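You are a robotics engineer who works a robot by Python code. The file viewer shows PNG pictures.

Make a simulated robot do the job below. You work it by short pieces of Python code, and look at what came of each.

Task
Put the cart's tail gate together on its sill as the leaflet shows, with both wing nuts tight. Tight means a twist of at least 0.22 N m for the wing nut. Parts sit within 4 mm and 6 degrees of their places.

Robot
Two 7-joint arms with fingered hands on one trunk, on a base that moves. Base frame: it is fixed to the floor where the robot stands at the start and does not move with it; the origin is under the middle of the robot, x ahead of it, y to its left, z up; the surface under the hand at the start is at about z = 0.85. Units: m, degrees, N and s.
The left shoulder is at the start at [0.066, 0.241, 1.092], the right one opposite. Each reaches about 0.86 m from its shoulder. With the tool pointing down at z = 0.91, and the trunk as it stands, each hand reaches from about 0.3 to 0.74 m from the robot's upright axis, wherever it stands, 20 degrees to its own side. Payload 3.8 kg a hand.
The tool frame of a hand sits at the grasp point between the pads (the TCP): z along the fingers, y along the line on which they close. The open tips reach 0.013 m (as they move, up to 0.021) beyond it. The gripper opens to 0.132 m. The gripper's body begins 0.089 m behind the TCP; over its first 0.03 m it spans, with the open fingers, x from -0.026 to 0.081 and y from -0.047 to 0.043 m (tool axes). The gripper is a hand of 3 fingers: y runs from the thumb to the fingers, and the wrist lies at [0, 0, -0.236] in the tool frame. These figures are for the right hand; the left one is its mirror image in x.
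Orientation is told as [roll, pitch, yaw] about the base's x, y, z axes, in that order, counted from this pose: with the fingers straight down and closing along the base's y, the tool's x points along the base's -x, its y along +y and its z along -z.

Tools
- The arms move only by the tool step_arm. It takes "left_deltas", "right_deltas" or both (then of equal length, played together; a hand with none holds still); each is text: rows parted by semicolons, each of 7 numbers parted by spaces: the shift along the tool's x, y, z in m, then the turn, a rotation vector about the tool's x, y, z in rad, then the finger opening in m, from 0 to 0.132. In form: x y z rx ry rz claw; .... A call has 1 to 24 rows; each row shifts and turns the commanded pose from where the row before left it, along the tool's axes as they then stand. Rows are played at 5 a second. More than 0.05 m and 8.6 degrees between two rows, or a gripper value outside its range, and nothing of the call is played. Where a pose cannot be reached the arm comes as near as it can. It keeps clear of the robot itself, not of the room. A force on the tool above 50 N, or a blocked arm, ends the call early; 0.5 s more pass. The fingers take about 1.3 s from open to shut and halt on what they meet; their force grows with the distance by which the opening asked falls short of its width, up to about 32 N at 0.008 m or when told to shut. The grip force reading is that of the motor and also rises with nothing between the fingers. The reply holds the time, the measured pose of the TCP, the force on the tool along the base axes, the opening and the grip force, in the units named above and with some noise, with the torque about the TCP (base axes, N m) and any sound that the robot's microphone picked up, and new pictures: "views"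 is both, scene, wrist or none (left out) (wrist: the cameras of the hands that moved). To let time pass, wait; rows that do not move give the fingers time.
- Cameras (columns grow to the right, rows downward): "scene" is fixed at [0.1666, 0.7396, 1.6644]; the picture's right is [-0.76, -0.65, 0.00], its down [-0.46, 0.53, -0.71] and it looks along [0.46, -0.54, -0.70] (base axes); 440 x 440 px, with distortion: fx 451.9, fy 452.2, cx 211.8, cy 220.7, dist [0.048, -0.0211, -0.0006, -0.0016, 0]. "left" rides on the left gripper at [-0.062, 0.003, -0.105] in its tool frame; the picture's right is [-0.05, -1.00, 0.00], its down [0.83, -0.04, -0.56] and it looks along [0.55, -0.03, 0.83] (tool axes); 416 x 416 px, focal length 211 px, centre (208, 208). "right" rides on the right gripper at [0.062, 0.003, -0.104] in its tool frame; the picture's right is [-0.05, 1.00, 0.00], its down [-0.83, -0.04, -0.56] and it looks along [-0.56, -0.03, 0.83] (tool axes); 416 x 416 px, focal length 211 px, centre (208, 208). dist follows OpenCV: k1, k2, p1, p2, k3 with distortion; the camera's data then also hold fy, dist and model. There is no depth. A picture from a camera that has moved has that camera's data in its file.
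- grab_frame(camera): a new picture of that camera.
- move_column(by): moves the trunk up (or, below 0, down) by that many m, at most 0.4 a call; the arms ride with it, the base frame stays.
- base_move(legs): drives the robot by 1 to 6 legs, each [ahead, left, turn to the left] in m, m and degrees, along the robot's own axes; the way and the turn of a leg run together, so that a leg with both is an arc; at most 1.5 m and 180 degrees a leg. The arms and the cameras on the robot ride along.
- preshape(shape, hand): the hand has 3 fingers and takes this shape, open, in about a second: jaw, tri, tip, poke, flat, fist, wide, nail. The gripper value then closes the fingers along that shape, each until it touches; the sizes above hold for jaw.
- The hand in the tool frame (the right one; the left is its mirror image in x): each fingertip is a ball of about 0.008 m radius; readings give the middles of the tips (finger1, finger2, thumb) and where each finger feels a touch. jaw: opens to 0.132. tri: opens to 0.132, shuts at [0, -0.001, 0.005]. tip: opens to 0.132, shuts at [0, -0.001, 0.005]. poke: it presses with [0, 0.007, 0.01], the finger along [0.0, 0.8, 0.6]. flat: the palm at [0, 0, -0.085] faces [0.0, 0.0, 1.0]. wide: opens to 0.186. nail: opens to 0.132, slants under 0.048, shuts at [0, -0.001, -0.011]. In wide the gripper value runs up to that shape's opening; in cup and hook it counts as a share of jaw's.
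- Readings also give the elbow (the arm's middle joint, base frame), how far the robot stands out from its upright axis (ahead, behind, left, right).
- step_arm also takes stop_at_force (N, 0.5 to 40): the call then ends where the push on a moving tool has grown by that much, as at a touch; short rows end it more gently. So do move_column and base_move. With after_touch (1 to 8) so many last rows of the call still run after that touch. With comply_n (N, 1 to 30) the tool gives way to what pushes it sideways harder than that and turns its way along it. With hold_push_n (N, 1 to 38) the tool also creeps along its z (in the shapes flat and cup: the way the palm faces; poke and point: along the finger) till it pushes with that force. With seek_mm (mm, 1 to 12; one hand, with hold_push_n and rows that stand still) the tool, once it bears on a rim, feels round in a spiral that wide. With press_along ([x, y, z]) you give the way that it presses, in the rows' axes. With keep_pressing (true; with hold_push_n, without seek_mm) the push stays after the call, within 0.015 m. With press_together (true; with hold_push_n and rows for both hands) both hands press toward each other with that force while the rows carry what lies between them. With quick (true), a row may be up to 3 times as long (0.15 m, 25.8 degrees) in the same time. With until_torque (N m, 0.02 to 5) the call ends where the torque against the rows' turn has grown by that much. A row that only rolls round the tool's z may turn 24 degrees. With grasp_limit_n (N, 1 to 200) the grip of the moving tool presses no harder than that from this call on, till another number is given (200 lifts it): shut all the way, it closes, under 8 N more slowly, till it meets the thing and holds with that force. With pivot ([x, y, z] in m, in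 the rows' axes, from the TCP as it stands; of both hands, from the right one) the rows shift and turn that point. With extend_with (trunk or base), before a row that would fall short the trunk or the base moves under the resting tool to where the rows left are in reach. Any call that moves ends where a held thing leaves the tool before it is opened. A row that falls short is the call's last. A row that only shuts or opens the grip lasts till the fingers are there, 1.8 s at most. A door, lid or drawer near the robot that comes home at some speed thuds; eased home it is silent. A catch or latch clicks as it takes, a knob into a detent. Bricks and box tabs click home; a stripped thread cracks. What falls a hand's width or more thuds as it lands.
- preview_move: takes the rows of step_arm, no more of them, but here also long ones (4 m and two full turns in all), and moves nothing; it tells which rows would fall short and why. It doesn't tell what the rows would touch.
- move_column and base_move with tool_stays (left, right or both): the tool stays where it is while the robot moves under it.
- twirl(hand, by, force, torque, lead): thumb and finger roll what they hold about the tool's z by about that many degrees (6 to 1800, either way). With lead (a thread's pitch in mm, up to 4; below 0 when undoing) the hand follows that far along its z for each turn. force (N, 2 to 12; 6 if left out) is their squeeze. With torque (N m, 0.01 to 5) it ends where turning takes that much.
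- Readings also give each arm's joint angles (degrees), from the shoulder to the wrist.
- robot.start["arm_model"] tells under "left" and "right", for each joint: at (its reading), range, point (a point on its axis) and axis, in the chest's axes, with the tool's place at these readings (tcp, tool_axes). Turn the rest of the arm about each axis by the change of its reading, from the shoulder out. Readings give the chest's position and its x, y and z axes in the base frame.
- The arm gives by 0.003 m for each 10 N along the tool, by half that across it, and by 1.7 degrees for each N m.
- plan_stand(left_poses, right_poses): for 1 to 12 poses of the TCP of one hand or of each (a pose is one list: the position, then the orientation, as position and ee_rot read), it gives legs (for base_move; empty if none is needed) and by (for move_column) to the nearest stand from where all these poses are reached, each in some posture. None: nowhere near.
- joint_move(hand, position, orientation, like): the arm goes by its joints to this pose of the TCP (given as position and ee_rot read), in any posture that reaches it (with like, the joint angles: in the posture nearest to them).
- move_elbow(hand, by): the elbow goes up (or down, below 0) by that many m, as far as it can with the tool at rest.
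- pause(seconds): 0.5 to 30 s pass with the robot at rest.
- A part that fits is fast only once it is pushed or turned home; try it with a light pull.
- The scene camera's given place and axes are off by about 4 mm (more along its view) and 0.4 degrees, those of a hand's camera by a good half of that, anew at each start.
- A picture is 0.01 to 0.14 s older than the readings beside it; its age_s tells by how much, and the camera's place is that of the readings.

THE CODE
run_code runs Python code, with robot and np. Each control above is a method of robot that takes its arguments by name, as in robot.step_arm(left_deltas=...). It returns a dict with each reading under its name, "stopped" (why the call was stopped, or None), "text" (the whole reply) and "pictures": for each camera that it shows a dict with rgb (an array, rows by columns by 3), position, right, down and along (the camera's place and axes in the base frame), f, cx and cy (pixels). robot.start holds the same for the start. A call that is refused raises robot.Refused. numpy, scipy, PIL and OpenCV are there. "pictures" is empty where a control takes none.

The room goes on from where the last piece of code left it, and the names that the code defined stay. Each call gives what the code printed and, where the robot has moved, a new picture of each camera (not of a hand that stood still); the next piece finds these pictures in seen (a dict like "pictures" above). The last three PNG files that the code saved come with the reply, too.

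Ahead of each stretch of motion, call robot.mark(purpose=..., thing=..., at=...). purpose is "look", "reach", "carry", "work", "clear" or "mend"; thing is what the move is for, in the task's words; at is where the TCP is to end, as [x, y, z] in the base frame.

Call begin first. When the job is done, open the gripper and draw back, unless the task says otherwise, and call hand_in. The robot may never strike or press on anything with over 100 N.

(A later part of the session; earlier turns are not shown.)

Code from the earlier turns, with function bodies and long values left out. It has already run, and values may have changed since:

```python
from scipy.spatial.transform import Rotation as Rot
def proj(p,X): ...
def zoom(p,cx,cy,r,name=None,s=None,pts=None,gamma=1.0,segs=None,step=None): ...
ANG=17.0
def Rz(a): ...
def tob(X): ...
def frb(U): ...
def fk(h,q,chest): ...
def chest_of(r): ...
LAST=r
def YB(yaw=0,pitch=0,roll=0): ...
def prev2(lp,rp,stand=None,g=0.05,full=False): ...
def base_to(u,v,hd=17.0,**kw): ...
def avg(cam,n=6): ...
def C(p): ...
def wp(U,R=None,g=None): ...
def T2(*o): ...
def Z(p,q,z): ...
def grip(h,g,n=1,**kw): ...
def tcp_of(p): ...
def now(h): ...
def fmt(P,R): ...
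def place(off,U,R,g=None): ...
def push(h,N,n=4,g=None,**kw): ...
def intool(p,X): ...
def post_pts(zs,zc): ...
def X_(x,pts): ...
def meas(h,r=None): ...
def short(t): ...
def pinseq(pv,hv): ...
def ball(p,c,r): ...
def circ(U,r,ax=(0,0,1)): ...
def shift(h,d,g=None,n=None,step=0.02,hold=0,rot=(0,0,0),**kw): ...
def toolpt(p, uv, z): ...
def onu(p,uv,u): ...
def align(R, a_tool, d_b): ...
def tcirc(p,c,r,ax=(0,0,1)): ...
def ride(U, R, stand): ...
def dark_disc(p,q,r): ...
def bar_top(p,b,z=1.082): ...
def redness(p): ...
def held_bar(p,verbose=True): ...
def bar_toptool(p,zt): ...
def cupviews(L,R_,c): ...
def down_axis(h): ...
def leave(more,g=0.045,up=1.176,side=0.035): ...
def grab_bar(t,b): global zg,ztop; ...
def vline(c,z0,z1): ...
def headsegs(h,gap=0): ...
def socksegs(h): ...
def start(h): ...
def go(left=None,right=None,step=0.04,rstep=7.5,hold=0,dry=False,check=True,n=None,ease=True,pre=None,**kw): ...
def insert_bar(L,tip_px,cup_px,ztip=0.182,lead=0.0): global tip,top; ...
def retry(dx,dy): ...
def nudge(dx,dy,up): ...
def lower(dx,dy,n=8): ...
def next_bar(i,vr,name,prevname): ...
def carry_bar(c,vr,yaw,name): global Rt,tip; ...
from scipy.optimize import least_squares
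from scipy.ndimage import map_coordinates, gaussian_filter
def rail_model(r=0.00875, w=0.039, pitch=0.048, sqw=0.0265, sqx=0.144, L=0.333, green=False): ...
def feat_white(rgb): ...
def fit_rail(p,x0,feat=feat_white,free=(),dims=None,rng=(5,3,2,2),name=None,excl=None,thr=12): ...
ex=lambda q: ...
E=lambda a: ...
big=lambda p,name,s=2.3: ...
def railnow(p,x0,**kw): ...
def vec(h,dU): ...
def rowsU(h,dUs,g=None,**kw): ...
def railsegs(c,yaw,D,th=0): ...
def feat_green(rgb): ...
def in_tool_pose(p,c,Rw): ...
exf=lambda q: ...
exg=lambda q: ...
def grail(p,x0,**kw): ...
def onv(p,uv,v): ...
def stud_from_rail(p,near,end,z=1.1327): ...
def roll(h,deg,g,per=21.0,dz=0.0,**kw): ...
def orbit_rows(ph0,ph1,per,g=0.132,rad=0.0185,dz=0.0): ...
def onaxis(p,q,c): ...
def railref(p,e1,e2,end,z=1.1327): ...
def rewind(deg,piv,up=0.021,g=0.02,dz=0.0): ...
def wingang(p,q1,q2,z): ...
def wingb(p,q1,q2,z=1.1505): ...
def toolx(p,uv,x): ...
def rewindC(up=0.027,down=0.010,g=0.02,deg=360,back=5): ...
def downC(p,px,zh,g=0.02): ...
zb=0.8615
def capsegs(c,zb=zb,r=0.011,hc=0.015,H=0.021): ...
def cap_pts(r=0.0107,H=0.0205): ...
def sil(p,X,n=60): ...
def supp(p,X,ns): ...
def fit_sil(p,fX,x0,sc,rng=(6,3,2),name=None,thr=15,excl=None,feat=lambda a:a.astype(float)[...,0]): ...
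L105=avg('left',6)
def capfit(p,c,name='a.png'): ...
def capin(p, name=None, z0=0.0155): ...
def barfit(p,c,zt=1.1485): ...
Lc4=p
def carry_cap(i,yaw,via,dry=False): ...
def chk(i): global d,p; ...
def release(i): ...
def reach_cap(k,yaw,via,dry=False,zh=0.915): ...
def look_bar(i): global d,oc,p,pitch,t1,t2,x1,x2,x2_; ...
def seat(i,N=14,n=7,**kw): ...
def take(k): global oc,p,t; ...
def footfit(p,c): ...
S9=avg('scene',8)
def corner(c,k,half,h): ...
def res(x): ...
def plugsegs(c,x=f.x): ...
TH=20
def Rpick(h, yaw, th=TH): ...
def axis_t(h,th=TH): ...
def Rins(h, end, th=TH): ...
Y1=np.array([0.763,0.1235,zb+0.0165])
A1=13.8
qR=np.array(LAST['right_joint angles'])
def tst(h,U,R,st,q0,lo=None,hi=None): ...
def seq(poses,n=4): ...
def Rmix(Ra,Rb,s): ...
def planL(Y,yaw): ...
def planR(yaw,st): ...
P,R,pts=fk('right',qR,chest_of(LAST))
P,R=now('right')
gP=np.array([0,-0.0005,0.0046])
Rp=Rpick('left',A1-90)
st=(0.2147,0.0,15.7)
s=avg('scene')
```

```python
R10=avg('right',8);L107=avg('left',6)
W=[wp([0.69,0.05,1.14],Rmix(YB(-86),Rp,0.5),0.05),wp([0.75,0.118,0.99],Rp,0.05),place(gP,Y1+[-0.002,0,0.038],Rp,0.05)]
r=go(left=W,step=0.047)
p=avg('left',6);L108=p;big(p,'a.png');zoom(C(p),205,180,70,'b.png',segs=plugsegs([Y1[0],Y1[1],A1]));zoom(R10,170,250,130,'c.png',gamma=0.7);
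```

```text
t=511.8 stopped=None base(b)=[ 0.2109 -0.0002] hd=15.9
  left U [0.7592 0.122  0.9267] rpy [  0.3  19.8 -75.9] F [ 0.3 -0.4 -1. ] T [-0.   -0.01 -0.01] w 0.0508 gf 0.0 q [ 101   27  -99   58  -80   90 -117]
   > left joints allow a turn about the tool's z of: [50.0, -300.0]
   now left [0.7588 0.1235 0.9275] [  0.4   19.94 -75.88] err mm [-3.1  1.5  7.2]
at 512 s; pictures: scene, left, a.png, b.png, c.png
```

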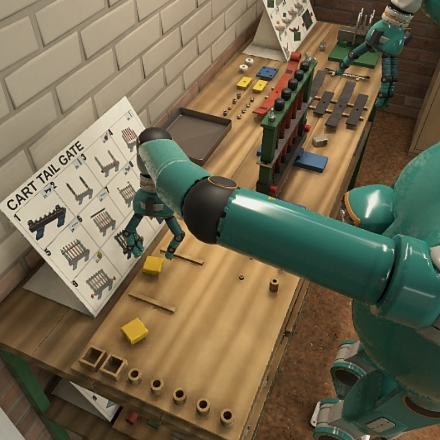

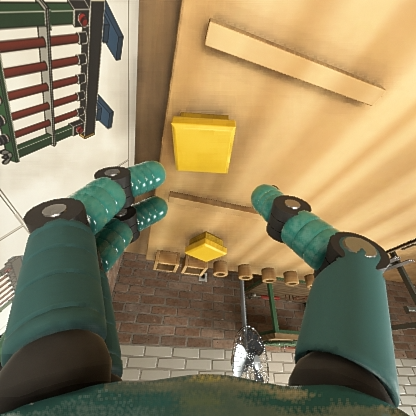

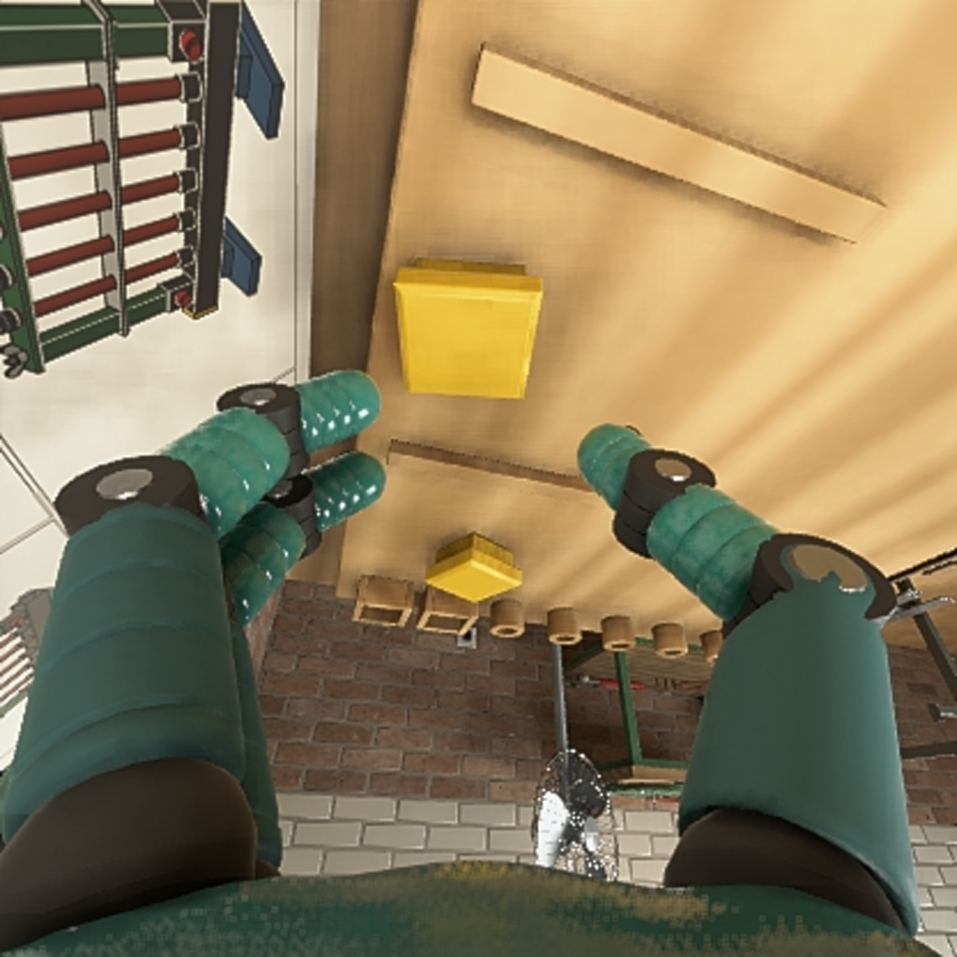

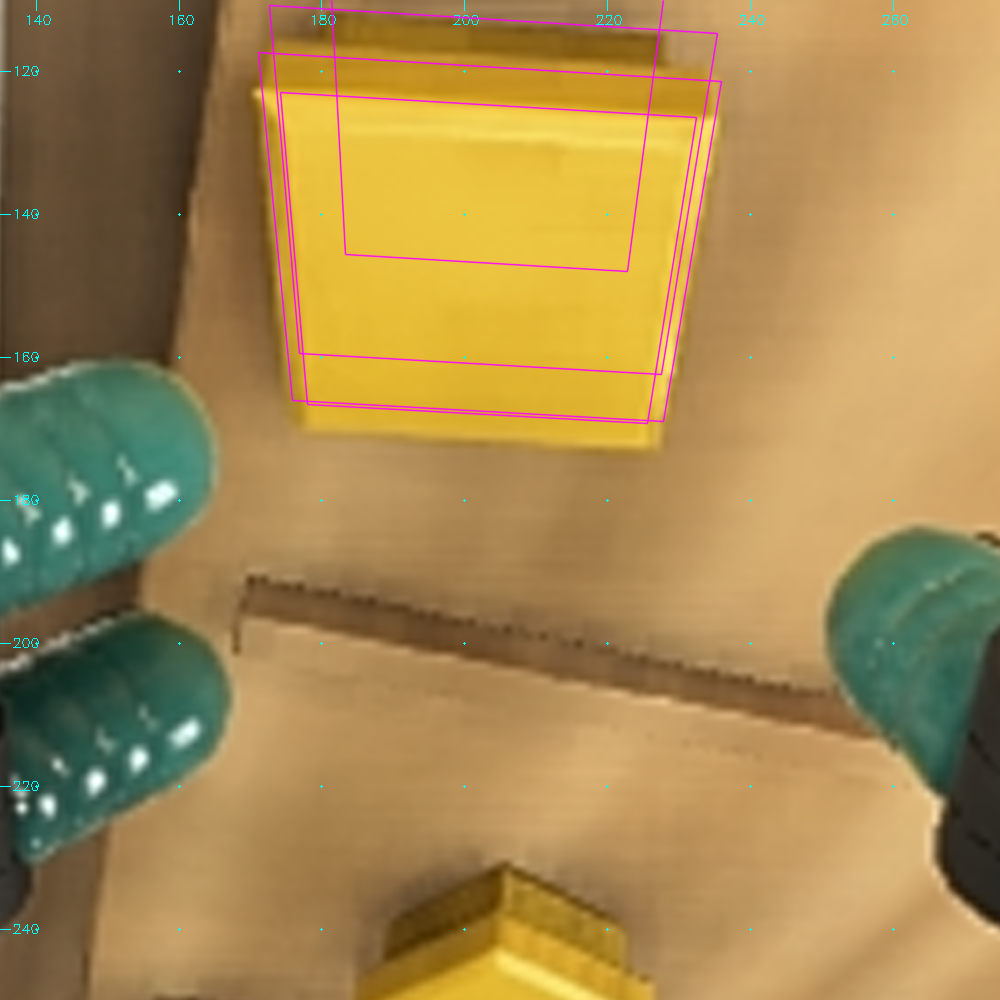

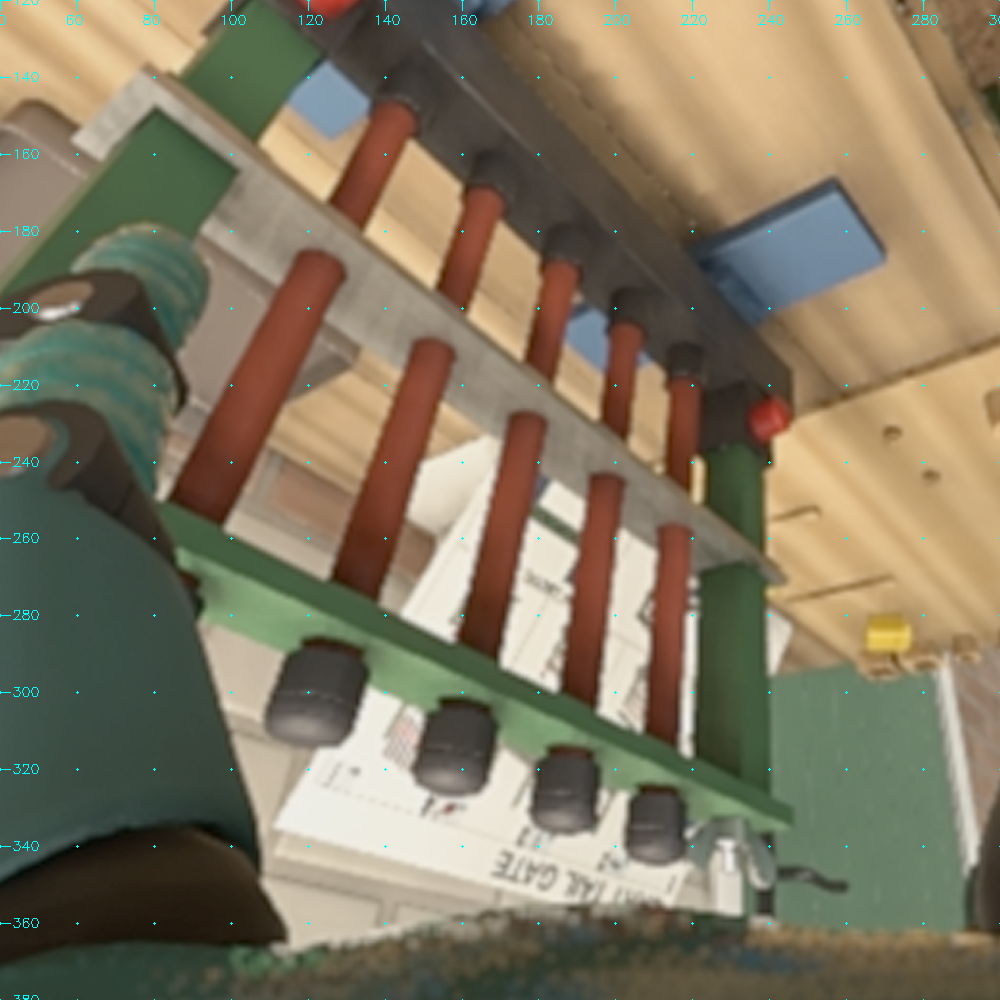

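```python
HB,HF,HT=0.0161,0.0201,0.018;ZB,ZF0,ZF1,ZT=0.0165,0.004,-0.0035,-0.0061
def edge_fit(p,edges,x0,sc,rng=(7,3,1.5),thr=6,prior=None,N=14):
    # edges(x): list of (A,B) base-frame segments; finds the strongest colour step across each
    F=np.stack([gaussian_filter(p['rgb'][...,c].astype(float),0.5) for c in range(3)],-1);x=np.array(x0,float);cp=C(p)
    def pts(x):
        E_=np.array(edges(x));w=np.linspace(0,1,N)[None,:,None];X=E_[:,:1]*(1-w)+E_[:,1:]*w
        return proj(cp,X.reshape(-1,3)).reshape(len(E_),N,2)
    for R_ in rng:
        Q=pts(x);tg_=Q[:,-1]-Q[:,0];tg_/=np.linalg.norm(tg_,axis=1)[:,None];ns=np.repeat(np.c_[-tg_[:,1],tg_[:,0]],N,0);q=Q.reshape(-1,2)
        s=np.arange(-R_,R_+.01,0.2);S=q[:,None]+s[None,:,None]*ns[:,None]
        f=lambda S:np.stack([map_coordinates(F[...,c],[S[...,1],S[...,0]],order=1,mode='nearest') for c in range(3)],-1)
        g=np.linalg.norm(f(S+0.7*ns[:,None])-f(S-0.7*ns[:,None]),axis=-1);k=g.argmax(1);ok=(g.max(1)>thr)&(k>0)&(k<len(s)-1)
        tg=(q*ns).sum(1)+s[k]
        def rs(x):
            e=((pts(x).reshape(-1,2)*ns).sum(1)-tg)[ok]
            return e if prior is None else np.r_[e,prior(x)]
        res_=least_squares(rs,x,loss='soft_l1',f_scale=0.3,x_scale=sc);x=res_.x
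    return x,int(ok.sum()),round(float(np.sqrt(np.median(res_.fun**2))),2)
def plug_edges(Pc,Rc,h,fingers=False):
    s=-1 if h=='left' else 1   # camera side along the plug's x
    L=[((s*HB,-HB*.8,ZB),(s*HB,HB*.8,ZB)),((s*HF,-HF*.7,ZF0),(s*HF,HF*.7,ZF0)),((s*HF,-HF*.8,ZF1),(s*HF,HF*.8,ZF1)),((-s*HT,-HT*.7,ZT),(-s*HT,HT*.7,ZT))]
    if fingers: L+=[((s*HF*.95,-HF,ZF1),(s*HF*.5,-HF,ZF1)),((s*HF*.2,HF,ZF1),(-s*HF*.2,HF,ZF1))]
    else: L+=[((s*HF*.9,y,ZF1),(-s*HF*.8,y,ZF1)) for y in(-HF,HF)]
    return [(Pc+Rc@np.array(a),Pc+Rc@np.array(b)) for a,b in L]
def plug_rings(Pc,Rc):
    return [Pc+np.array([[a*hf,b*hf,z] for a,b in((1,1),(1,-1),(-1,-1),(-1,1),(1,1))])@Rc.T for hf,z in((HB,ZB),(HF,ZF0),(HF,ZF1),(HT,ZT))]
def plug_on_board(p,c,yaw,name='b.png',freez=False,rng=(7,3,1.5),fingers=False):
    h=p['cam'];x,n,e=edge_fit(p,lambda x:plug_edges(frb([x[0],x[1],x[3]]),YB(x[2]),h,fingers),[c[0],c[1],yaw,zb+ZB],[1e-3,1e-3,1,1e-3],prior=lambda x:[(x[3]-zb-ZB)*(1e2 if freez else 1e5)],rng=rng)
    U=np.array([x[0],x[1],x[3]]);P,R=tcp_of(p);q=proj(C(p),frb(U[None]))[0]
    print('plug',x.round(4),n,e,'in tool',intool(p,U).round(4))
    zoom(C(p),round(q[0]),round(q[1]),55,name,segs=plug_rings(frb(U),YB(x[2])));return U,x[2]
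U1,a1=plug_on_board(p,Y1+[-0.0005,0.004,0],A1-90,freez=True,rng=(3,2,1.5));U1,a1=plug_on_board(p,U1,a1,rng=(3,2,1.5))
```

```text
plug [  0.7624   0.1264 -76.4999   0.8789] 82 0.12 in tool [-0.0148  0.0039  0.0464]
plug [  0.7623   0.127  -76.5077   0.878 ] 82 0.13 in tool [-0.0146  0.0039  0.0474]
at 512 s; pictures: b.png
```

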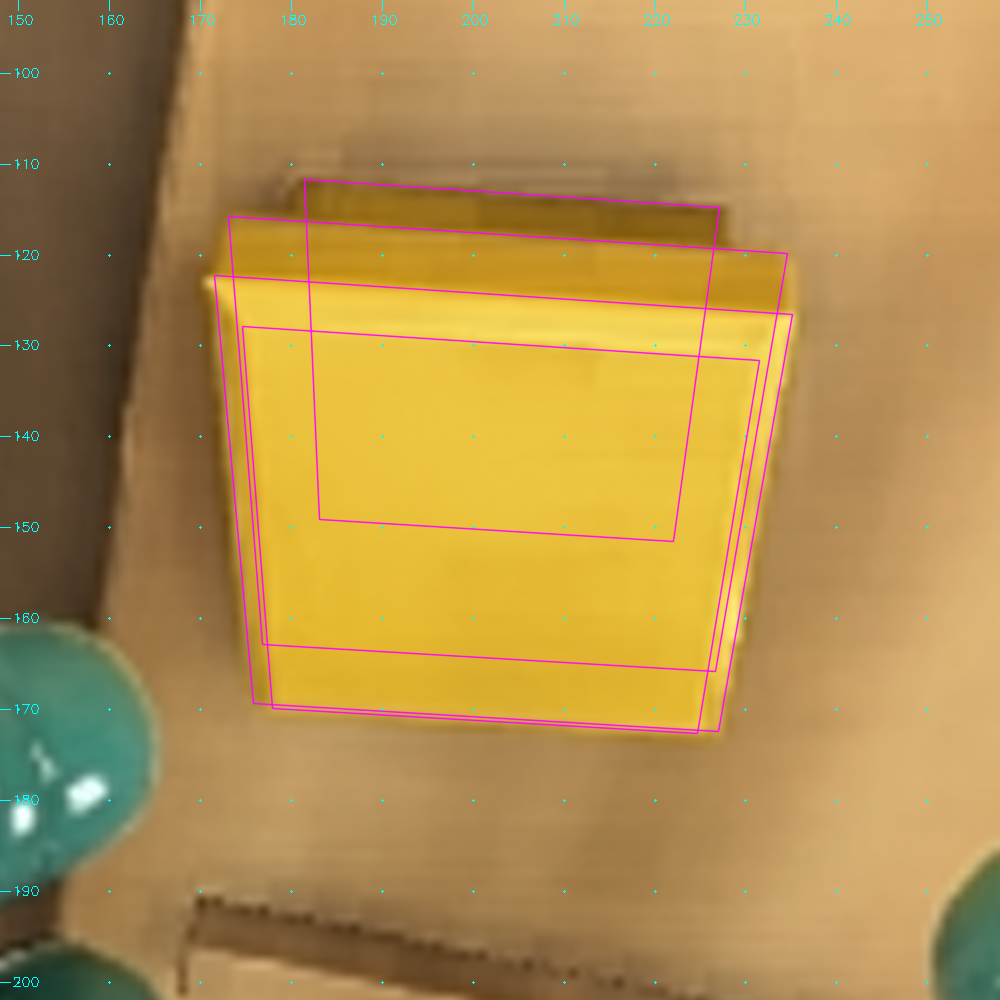

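```python
gP=np.array([0.0005,-0.001,0.0046]);Rp=Rpick('left',a1)
P,R=tcp_of(p)
def rel_go(h,p,W,**kw):
    # waypoints measured from picture p: cancel the pose noise between that picture and the reading that go() starts from
    P,R=tcp_of(p);P0,R0=start(h);M=R0@R.T
    return go(**{h:[(P0+M@(w[0]-P),M@w[1],w[2]) for w in W]},**kw)
r=rel_go('left',p,[place(gP,U1+[0,0,0.022],Rp,0.05),place(gP,U1+[0,0,0.0005],Rp,0.05)],step=0.02)
p=avg('left',6);U1b,a1b=plug_on_board(p,U1,a1,rng=(4,2,1.5));big(p,'a.png');print(r['left_fingertips']);print('plug - pinch',(U1b-tob(tcp_of(p)[0]+tcp_of(p)[1]@gP)).round(4))
```

```text
t=513.1 stopped=None base(b)=[ 0.2109 -0.0002] hd=15.9
  left U [0.7636 0.1228 0.8813] rpy [  0.3  20.4 -76.6] F [-0.1 -1.   0.1] T [-0.02 -0.04  0.  ] w 0.0508 gf 0.0 q [  97   24 -100   52  -82   88 -119]
   > left joints allow a turn about the tool's z of: [50.0, -300.0]
   now left [0.7644 0.1238 0.881 ] [  0.19  20.37 -76.5 ] err mm [ 0.6 -1.4 -1.7]
plug [  0.7629   0.1254 -76.82     0.878 ] 77 0.3 in tool [ 0.0007 -0.001   0.0034]
[[-0.0117, 0.0329, 0.0047], [0.0128, 0.0338, 0.0048], [-0.0001, -0.0334, 0.0042]]
plug - pinch [ 0.     -0.0002  0.0012]
at 513 s; pictures: scene, left, b.png, a.png
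```

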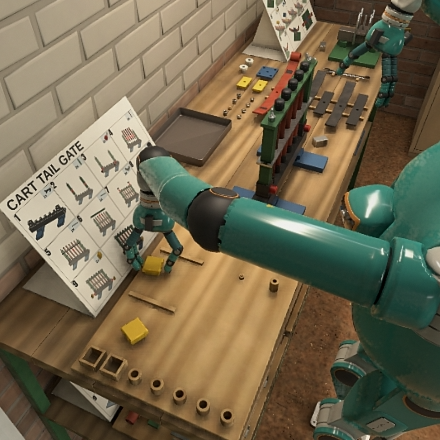

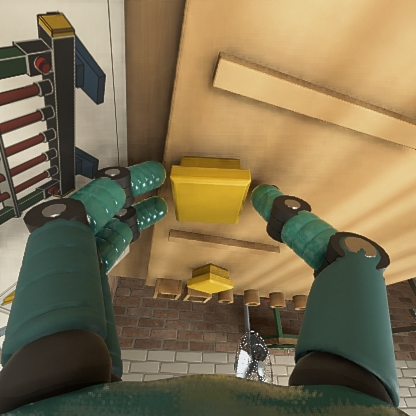

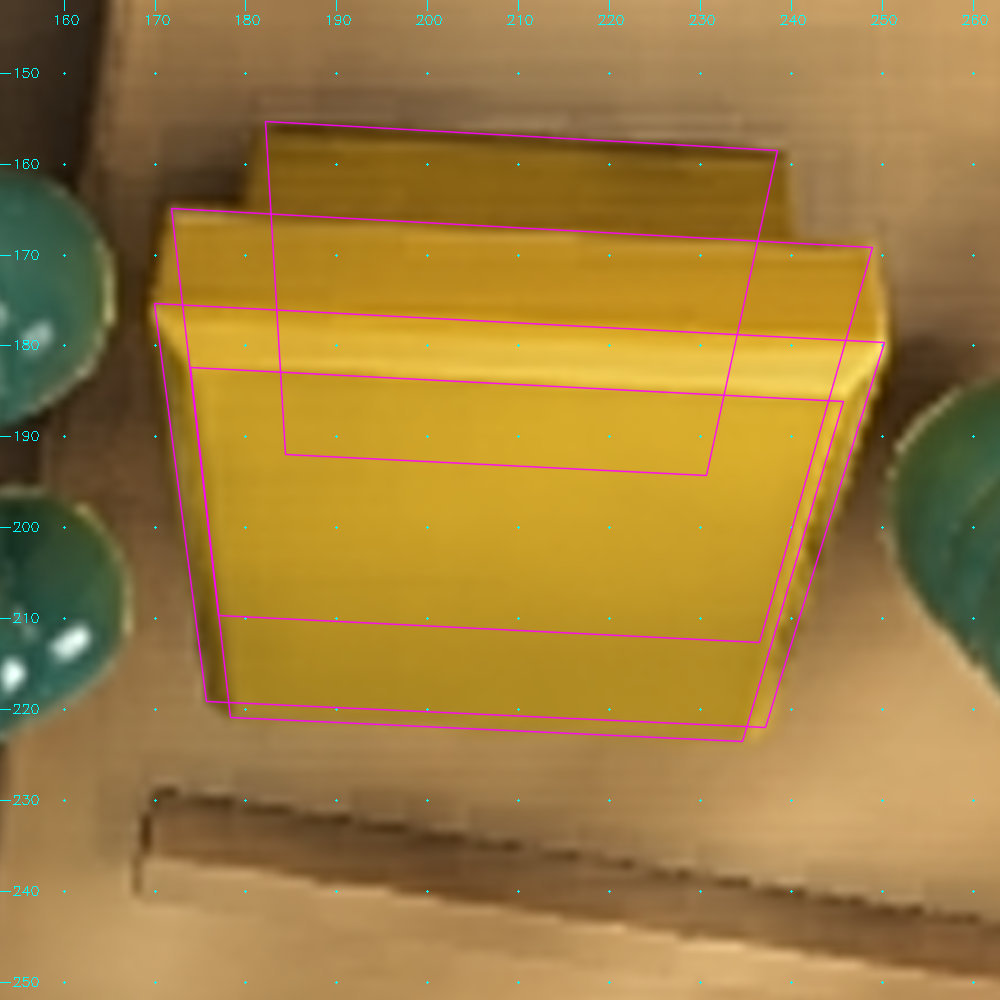

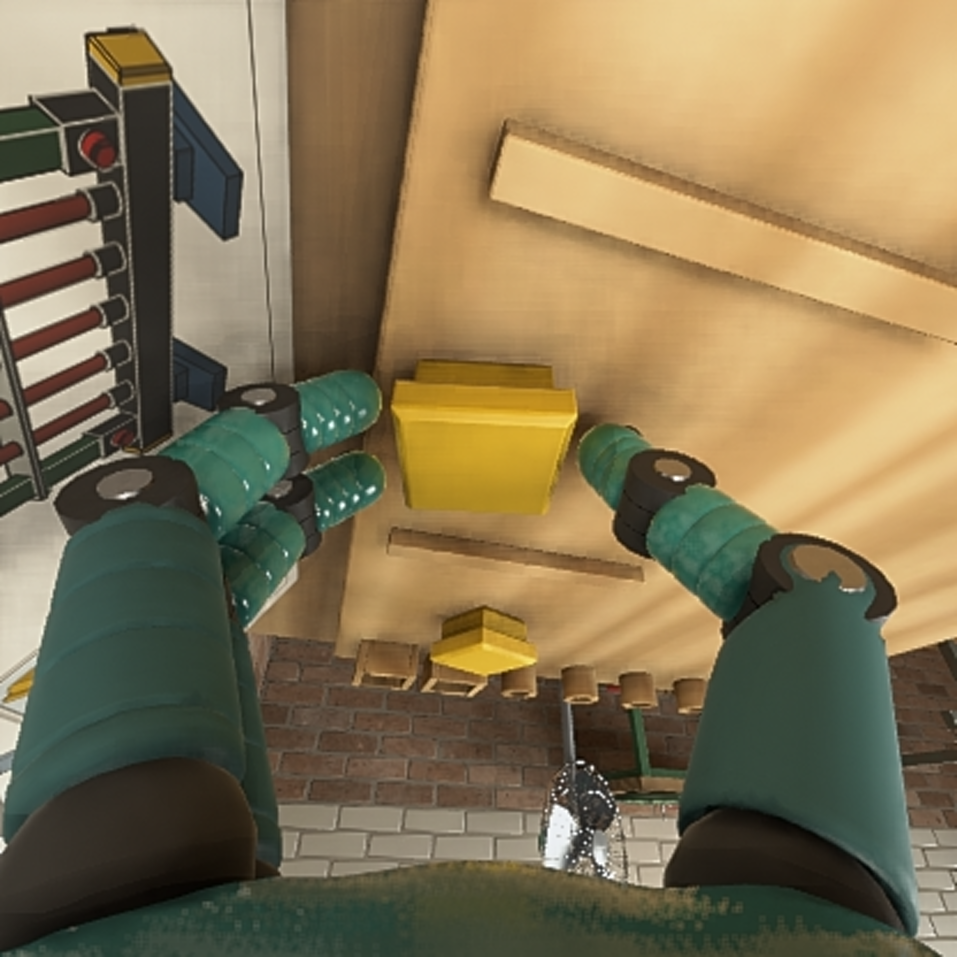

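```python
r=rowsU('left',[[0,0,0.0014]])
r=grip('left',0.0,grasp_limit_n=18)
def plug_in_hand(p,x0=None,name='b.png',rng=(3,2,1.5)):
    h=p['cam'];P,R=tcp_of(p);s=1 if h=='left' else -1;R0=Rot.from_euler('y',-s*TH,degrees=True).as_matrix()
    mk_=lambda x:(P+R@x[:3],R@R0@Rot.from_rotvec(np.radians(x[3:6])).as_matrix())
    x0=np.r_[gP,0,0,0] if x0 is None else x0
    x,n,e=edge_fit(p,lambda x:plug_edges(*mk_(x),h,True),x0,[1e-3]*3+[1]*3,rng=rng,prior=lambda x:np.r_[(x[:3]-x0[:3])*200,(x[3:]-x0[3:])*0.1])
    print('held plug',x.round(4),n,e);Pc,Rc=mk_(x);q=proj(C(p),Pc[None])[0]
    if name: zoom(C(p),round(q[0]),round(q[1]),55,name,segs=plug_rings(Pc,Rc))
    return x,x[:3],R0@Rot.from_rotvec(np.radians(x[3:6])).as_matrix()
p=avg('left',6);xh,op,Rh=plug_in_hand(p);big(p,'a.png');print(fmt(*tcp_of(p)))
```

```text
t=514.2 stopped=None base(b)=[ 0.2109 -0.0002] hd=15.9
  left U [0.7639 0.1248 0.8819] rpy [  0.2  20.5 -76.4] F [ 0.3 -0.4 -0.5] T [-0.01 -0.01  0.05] w 0.0508 gf 0.0 q [  97   24 -102   53  -80   87 -119]
   > left joints allow a turn about the tool's z of: [50.0, -300.0]
   now [0.7636 0.1228 0.8824] [  0.24  20.37 -76.38]
t=515.7 stopped=None base(b)=[ 0.2109 -0.0002] hd=15.9
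  left U [0.7637 0.125  0.8822] rpy [  0.2  20.5 -76.5] F [0.4 0.1 0.8] T [ 0.    0.   -0.03] w 0.0349 gf 18.0 q [  97   24 -102   53  -80   87 -119]
   > left_mean force: [-0.06, -0.02, 0.35]
   > left_touch: [[-0.01, 0.0201, 0.0014], [0.0109, 0.0202, 0.0049], [0.0005, -0.0196, 0.0042]]
   > right_mean force: [-0.01, 0.13, 0.1]
   > left joints allow a turn about the tool's z of: [50.0, -300.0]
   tips [[-0.0119, 0.0233, 0.0046], [0.0125, 0.0249, 0.005], [0.0006, -0.0264, 0.0041]]
held plug [ 0.0016 -0.0025  0.0046 -1.6507 -6.2708 -2.313 ] 84 0.23
[0.7633 0.1229 0.8826] [  0.21  20.42 -76.41]
at 516 s; pictures: scene, left, b.png, a.png
```

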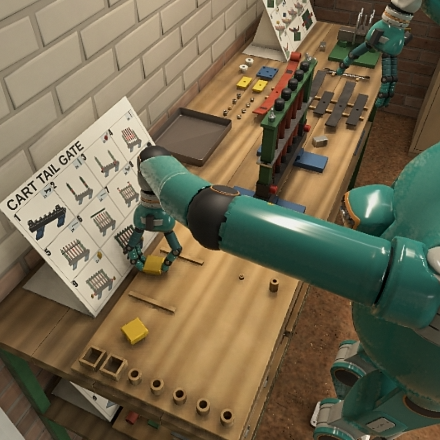

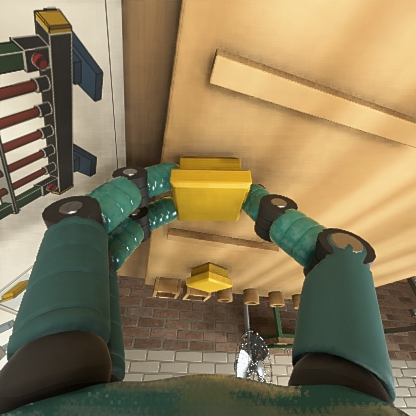

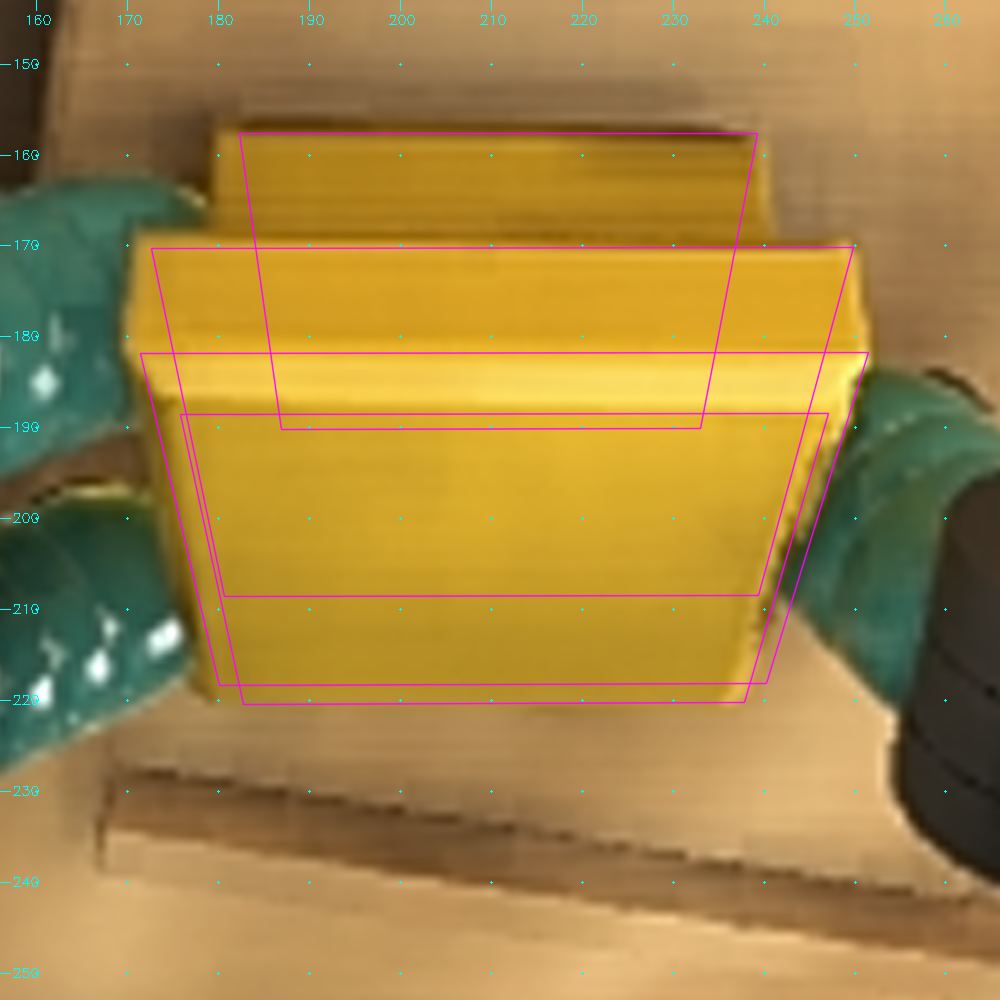

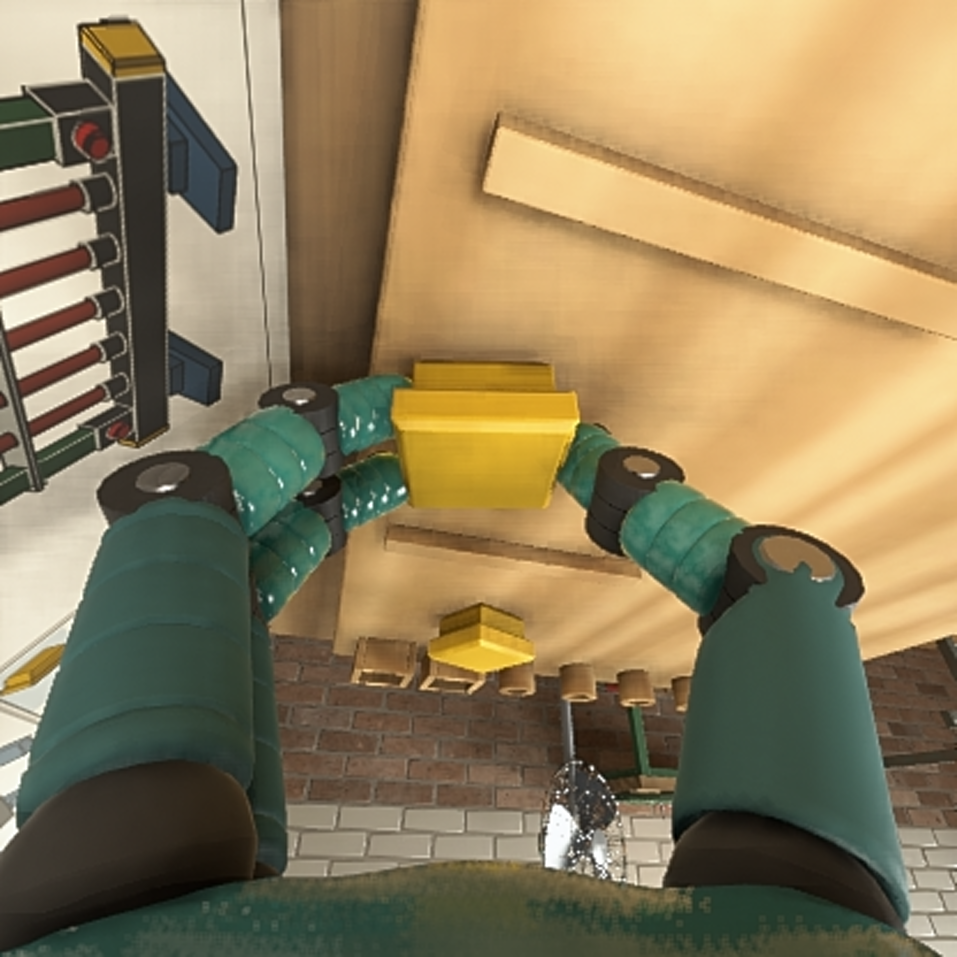

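```python
def Rplug(h,end,yawc=-0.3):
    s=1 if h=='left' else -1;z=np.array([0,-1.,0]) if end=='L' else np.array([0,1.,0]);x=np.array([0,0,-1.*s]);y=np.cross(z,x)
    return Rz(ANG+yawc)@np.c_[x,y,z]
ML=np.array([0.6058,-0.1245,0.904])
Rt=Rplug('left','L')@Rh.T;P,R=now('left');U=tob(P)
W=[wp(U+[-0.004,0,0.04],R,0),place(op,[0.69,0.06,0.965],Rmix(R,Rt,0.45),0),place(op,[0.615,-0.03,0.935],Rmix(R,Rt,0.92),0),place(op,ML+[0,0.052,0.006],Rt,0)]
go(left=W,step=0.04,dry=True)
robot.mark(purpose='carry',thing='yellow end plug into the left end of the sill',at=[float(a) for a in frb(ML)])
r=go(left=W,step=0.04);print(tob(r['left_elbow']))
p=avg('left',8);L110=p;xh,op,Rh=plug_in_hand(p,xh);big(p,'a.png');zoom(p,210,160,75,'c.png',gamma=0.5);
```

```text
14 rows; preview: every row is in reach
t=519.6 stopped=None base(b)=[ 0.2109 -0.0002] hd=15.9
  left U [ 0.607  -0.0676  0.9154] rpy [  5.1 -63.5 -96.7] F [0.6 0.1 0.2] T [ 0.04 -0.01 -0.04] w 0.0343 gf 18.2 q [  61   49  -71  106  -66   26 -145]
   > left_touch: [[-0.0103, 0.018, 0.0021], [0.0105, 0.0198, 0.0054], [0.0002, -0.0194, 0.004]]
   > left joints allow a turn about the tool's z of: [30.0, -360.0]
   now left [ 0.6077 -0.0695  0.9154] [  5.12 -63.8  -96.76] err mm [-0.6 -0.3  1.8]
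[0.4884 0.4069 1.0791]
held plug [ 0.0001 -0.0023  0.0027  2.4162 -9.0526 -5.7546] 82 0.24
at 520 s; pictures: scene, left, b.png, a.png, c.png
```

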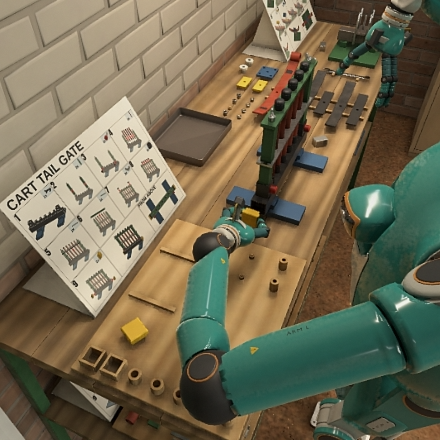

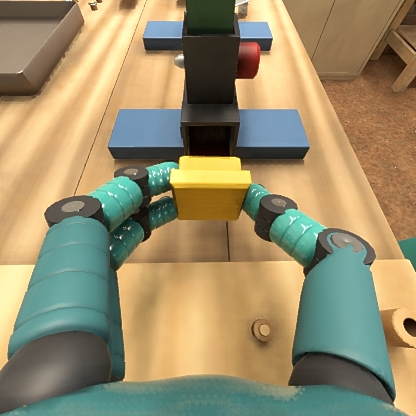

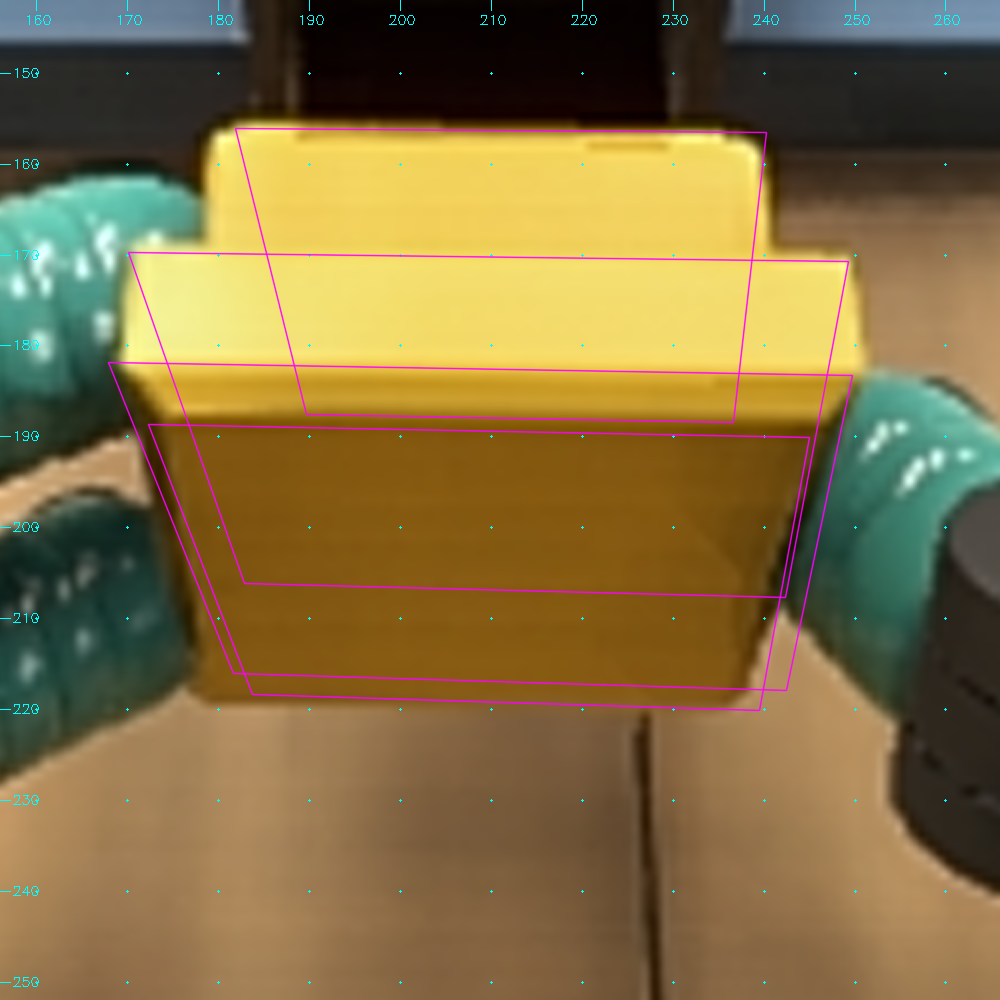

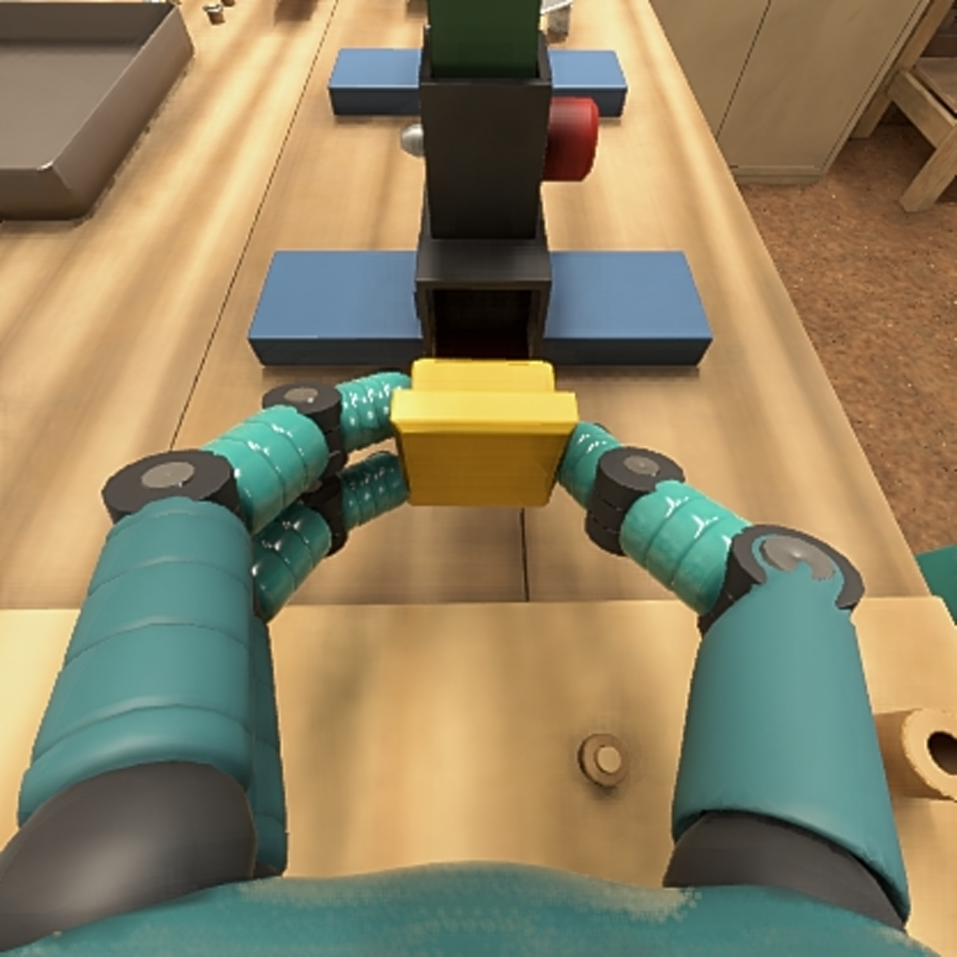

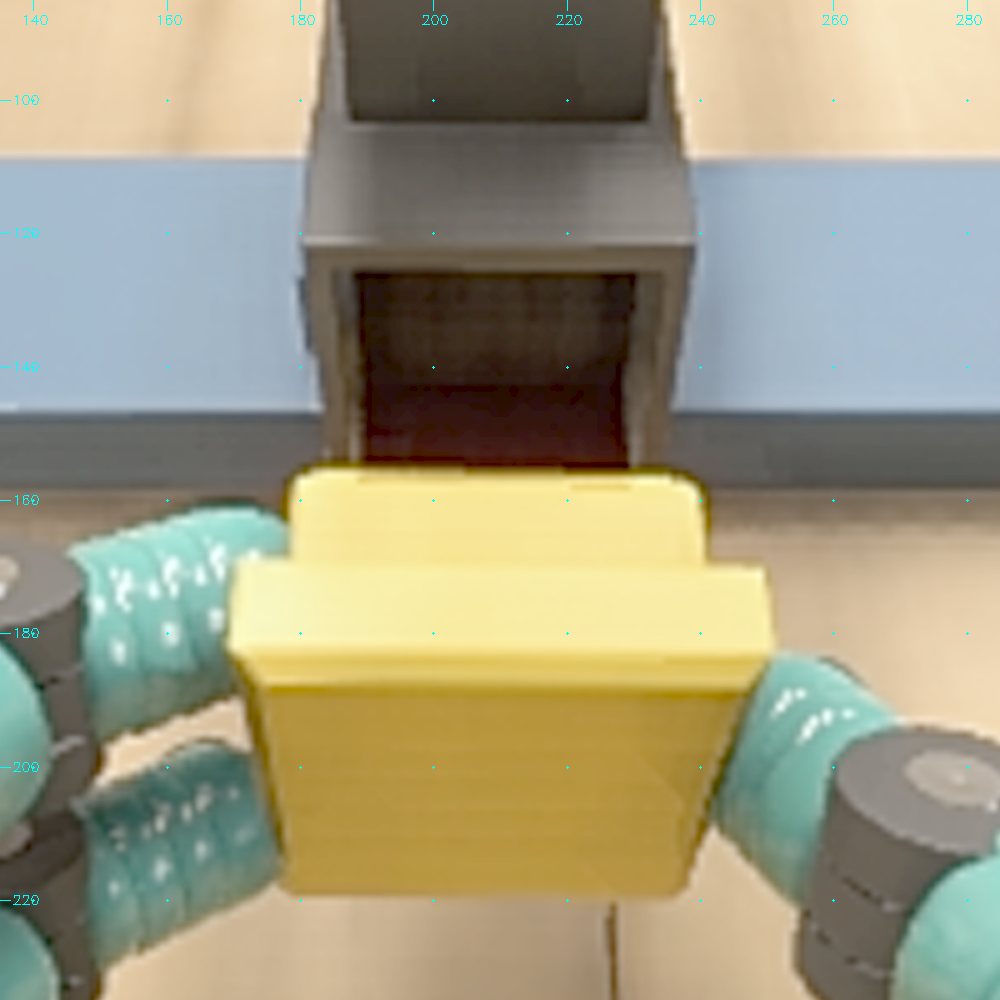

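```python
zoom(p,210,135,38,'a.png',gamma=0.45);zoom(p,210,187,46,'b.png',gamma=0.8);
```

```text
at 520 s; pictures: a.png, b.png
```

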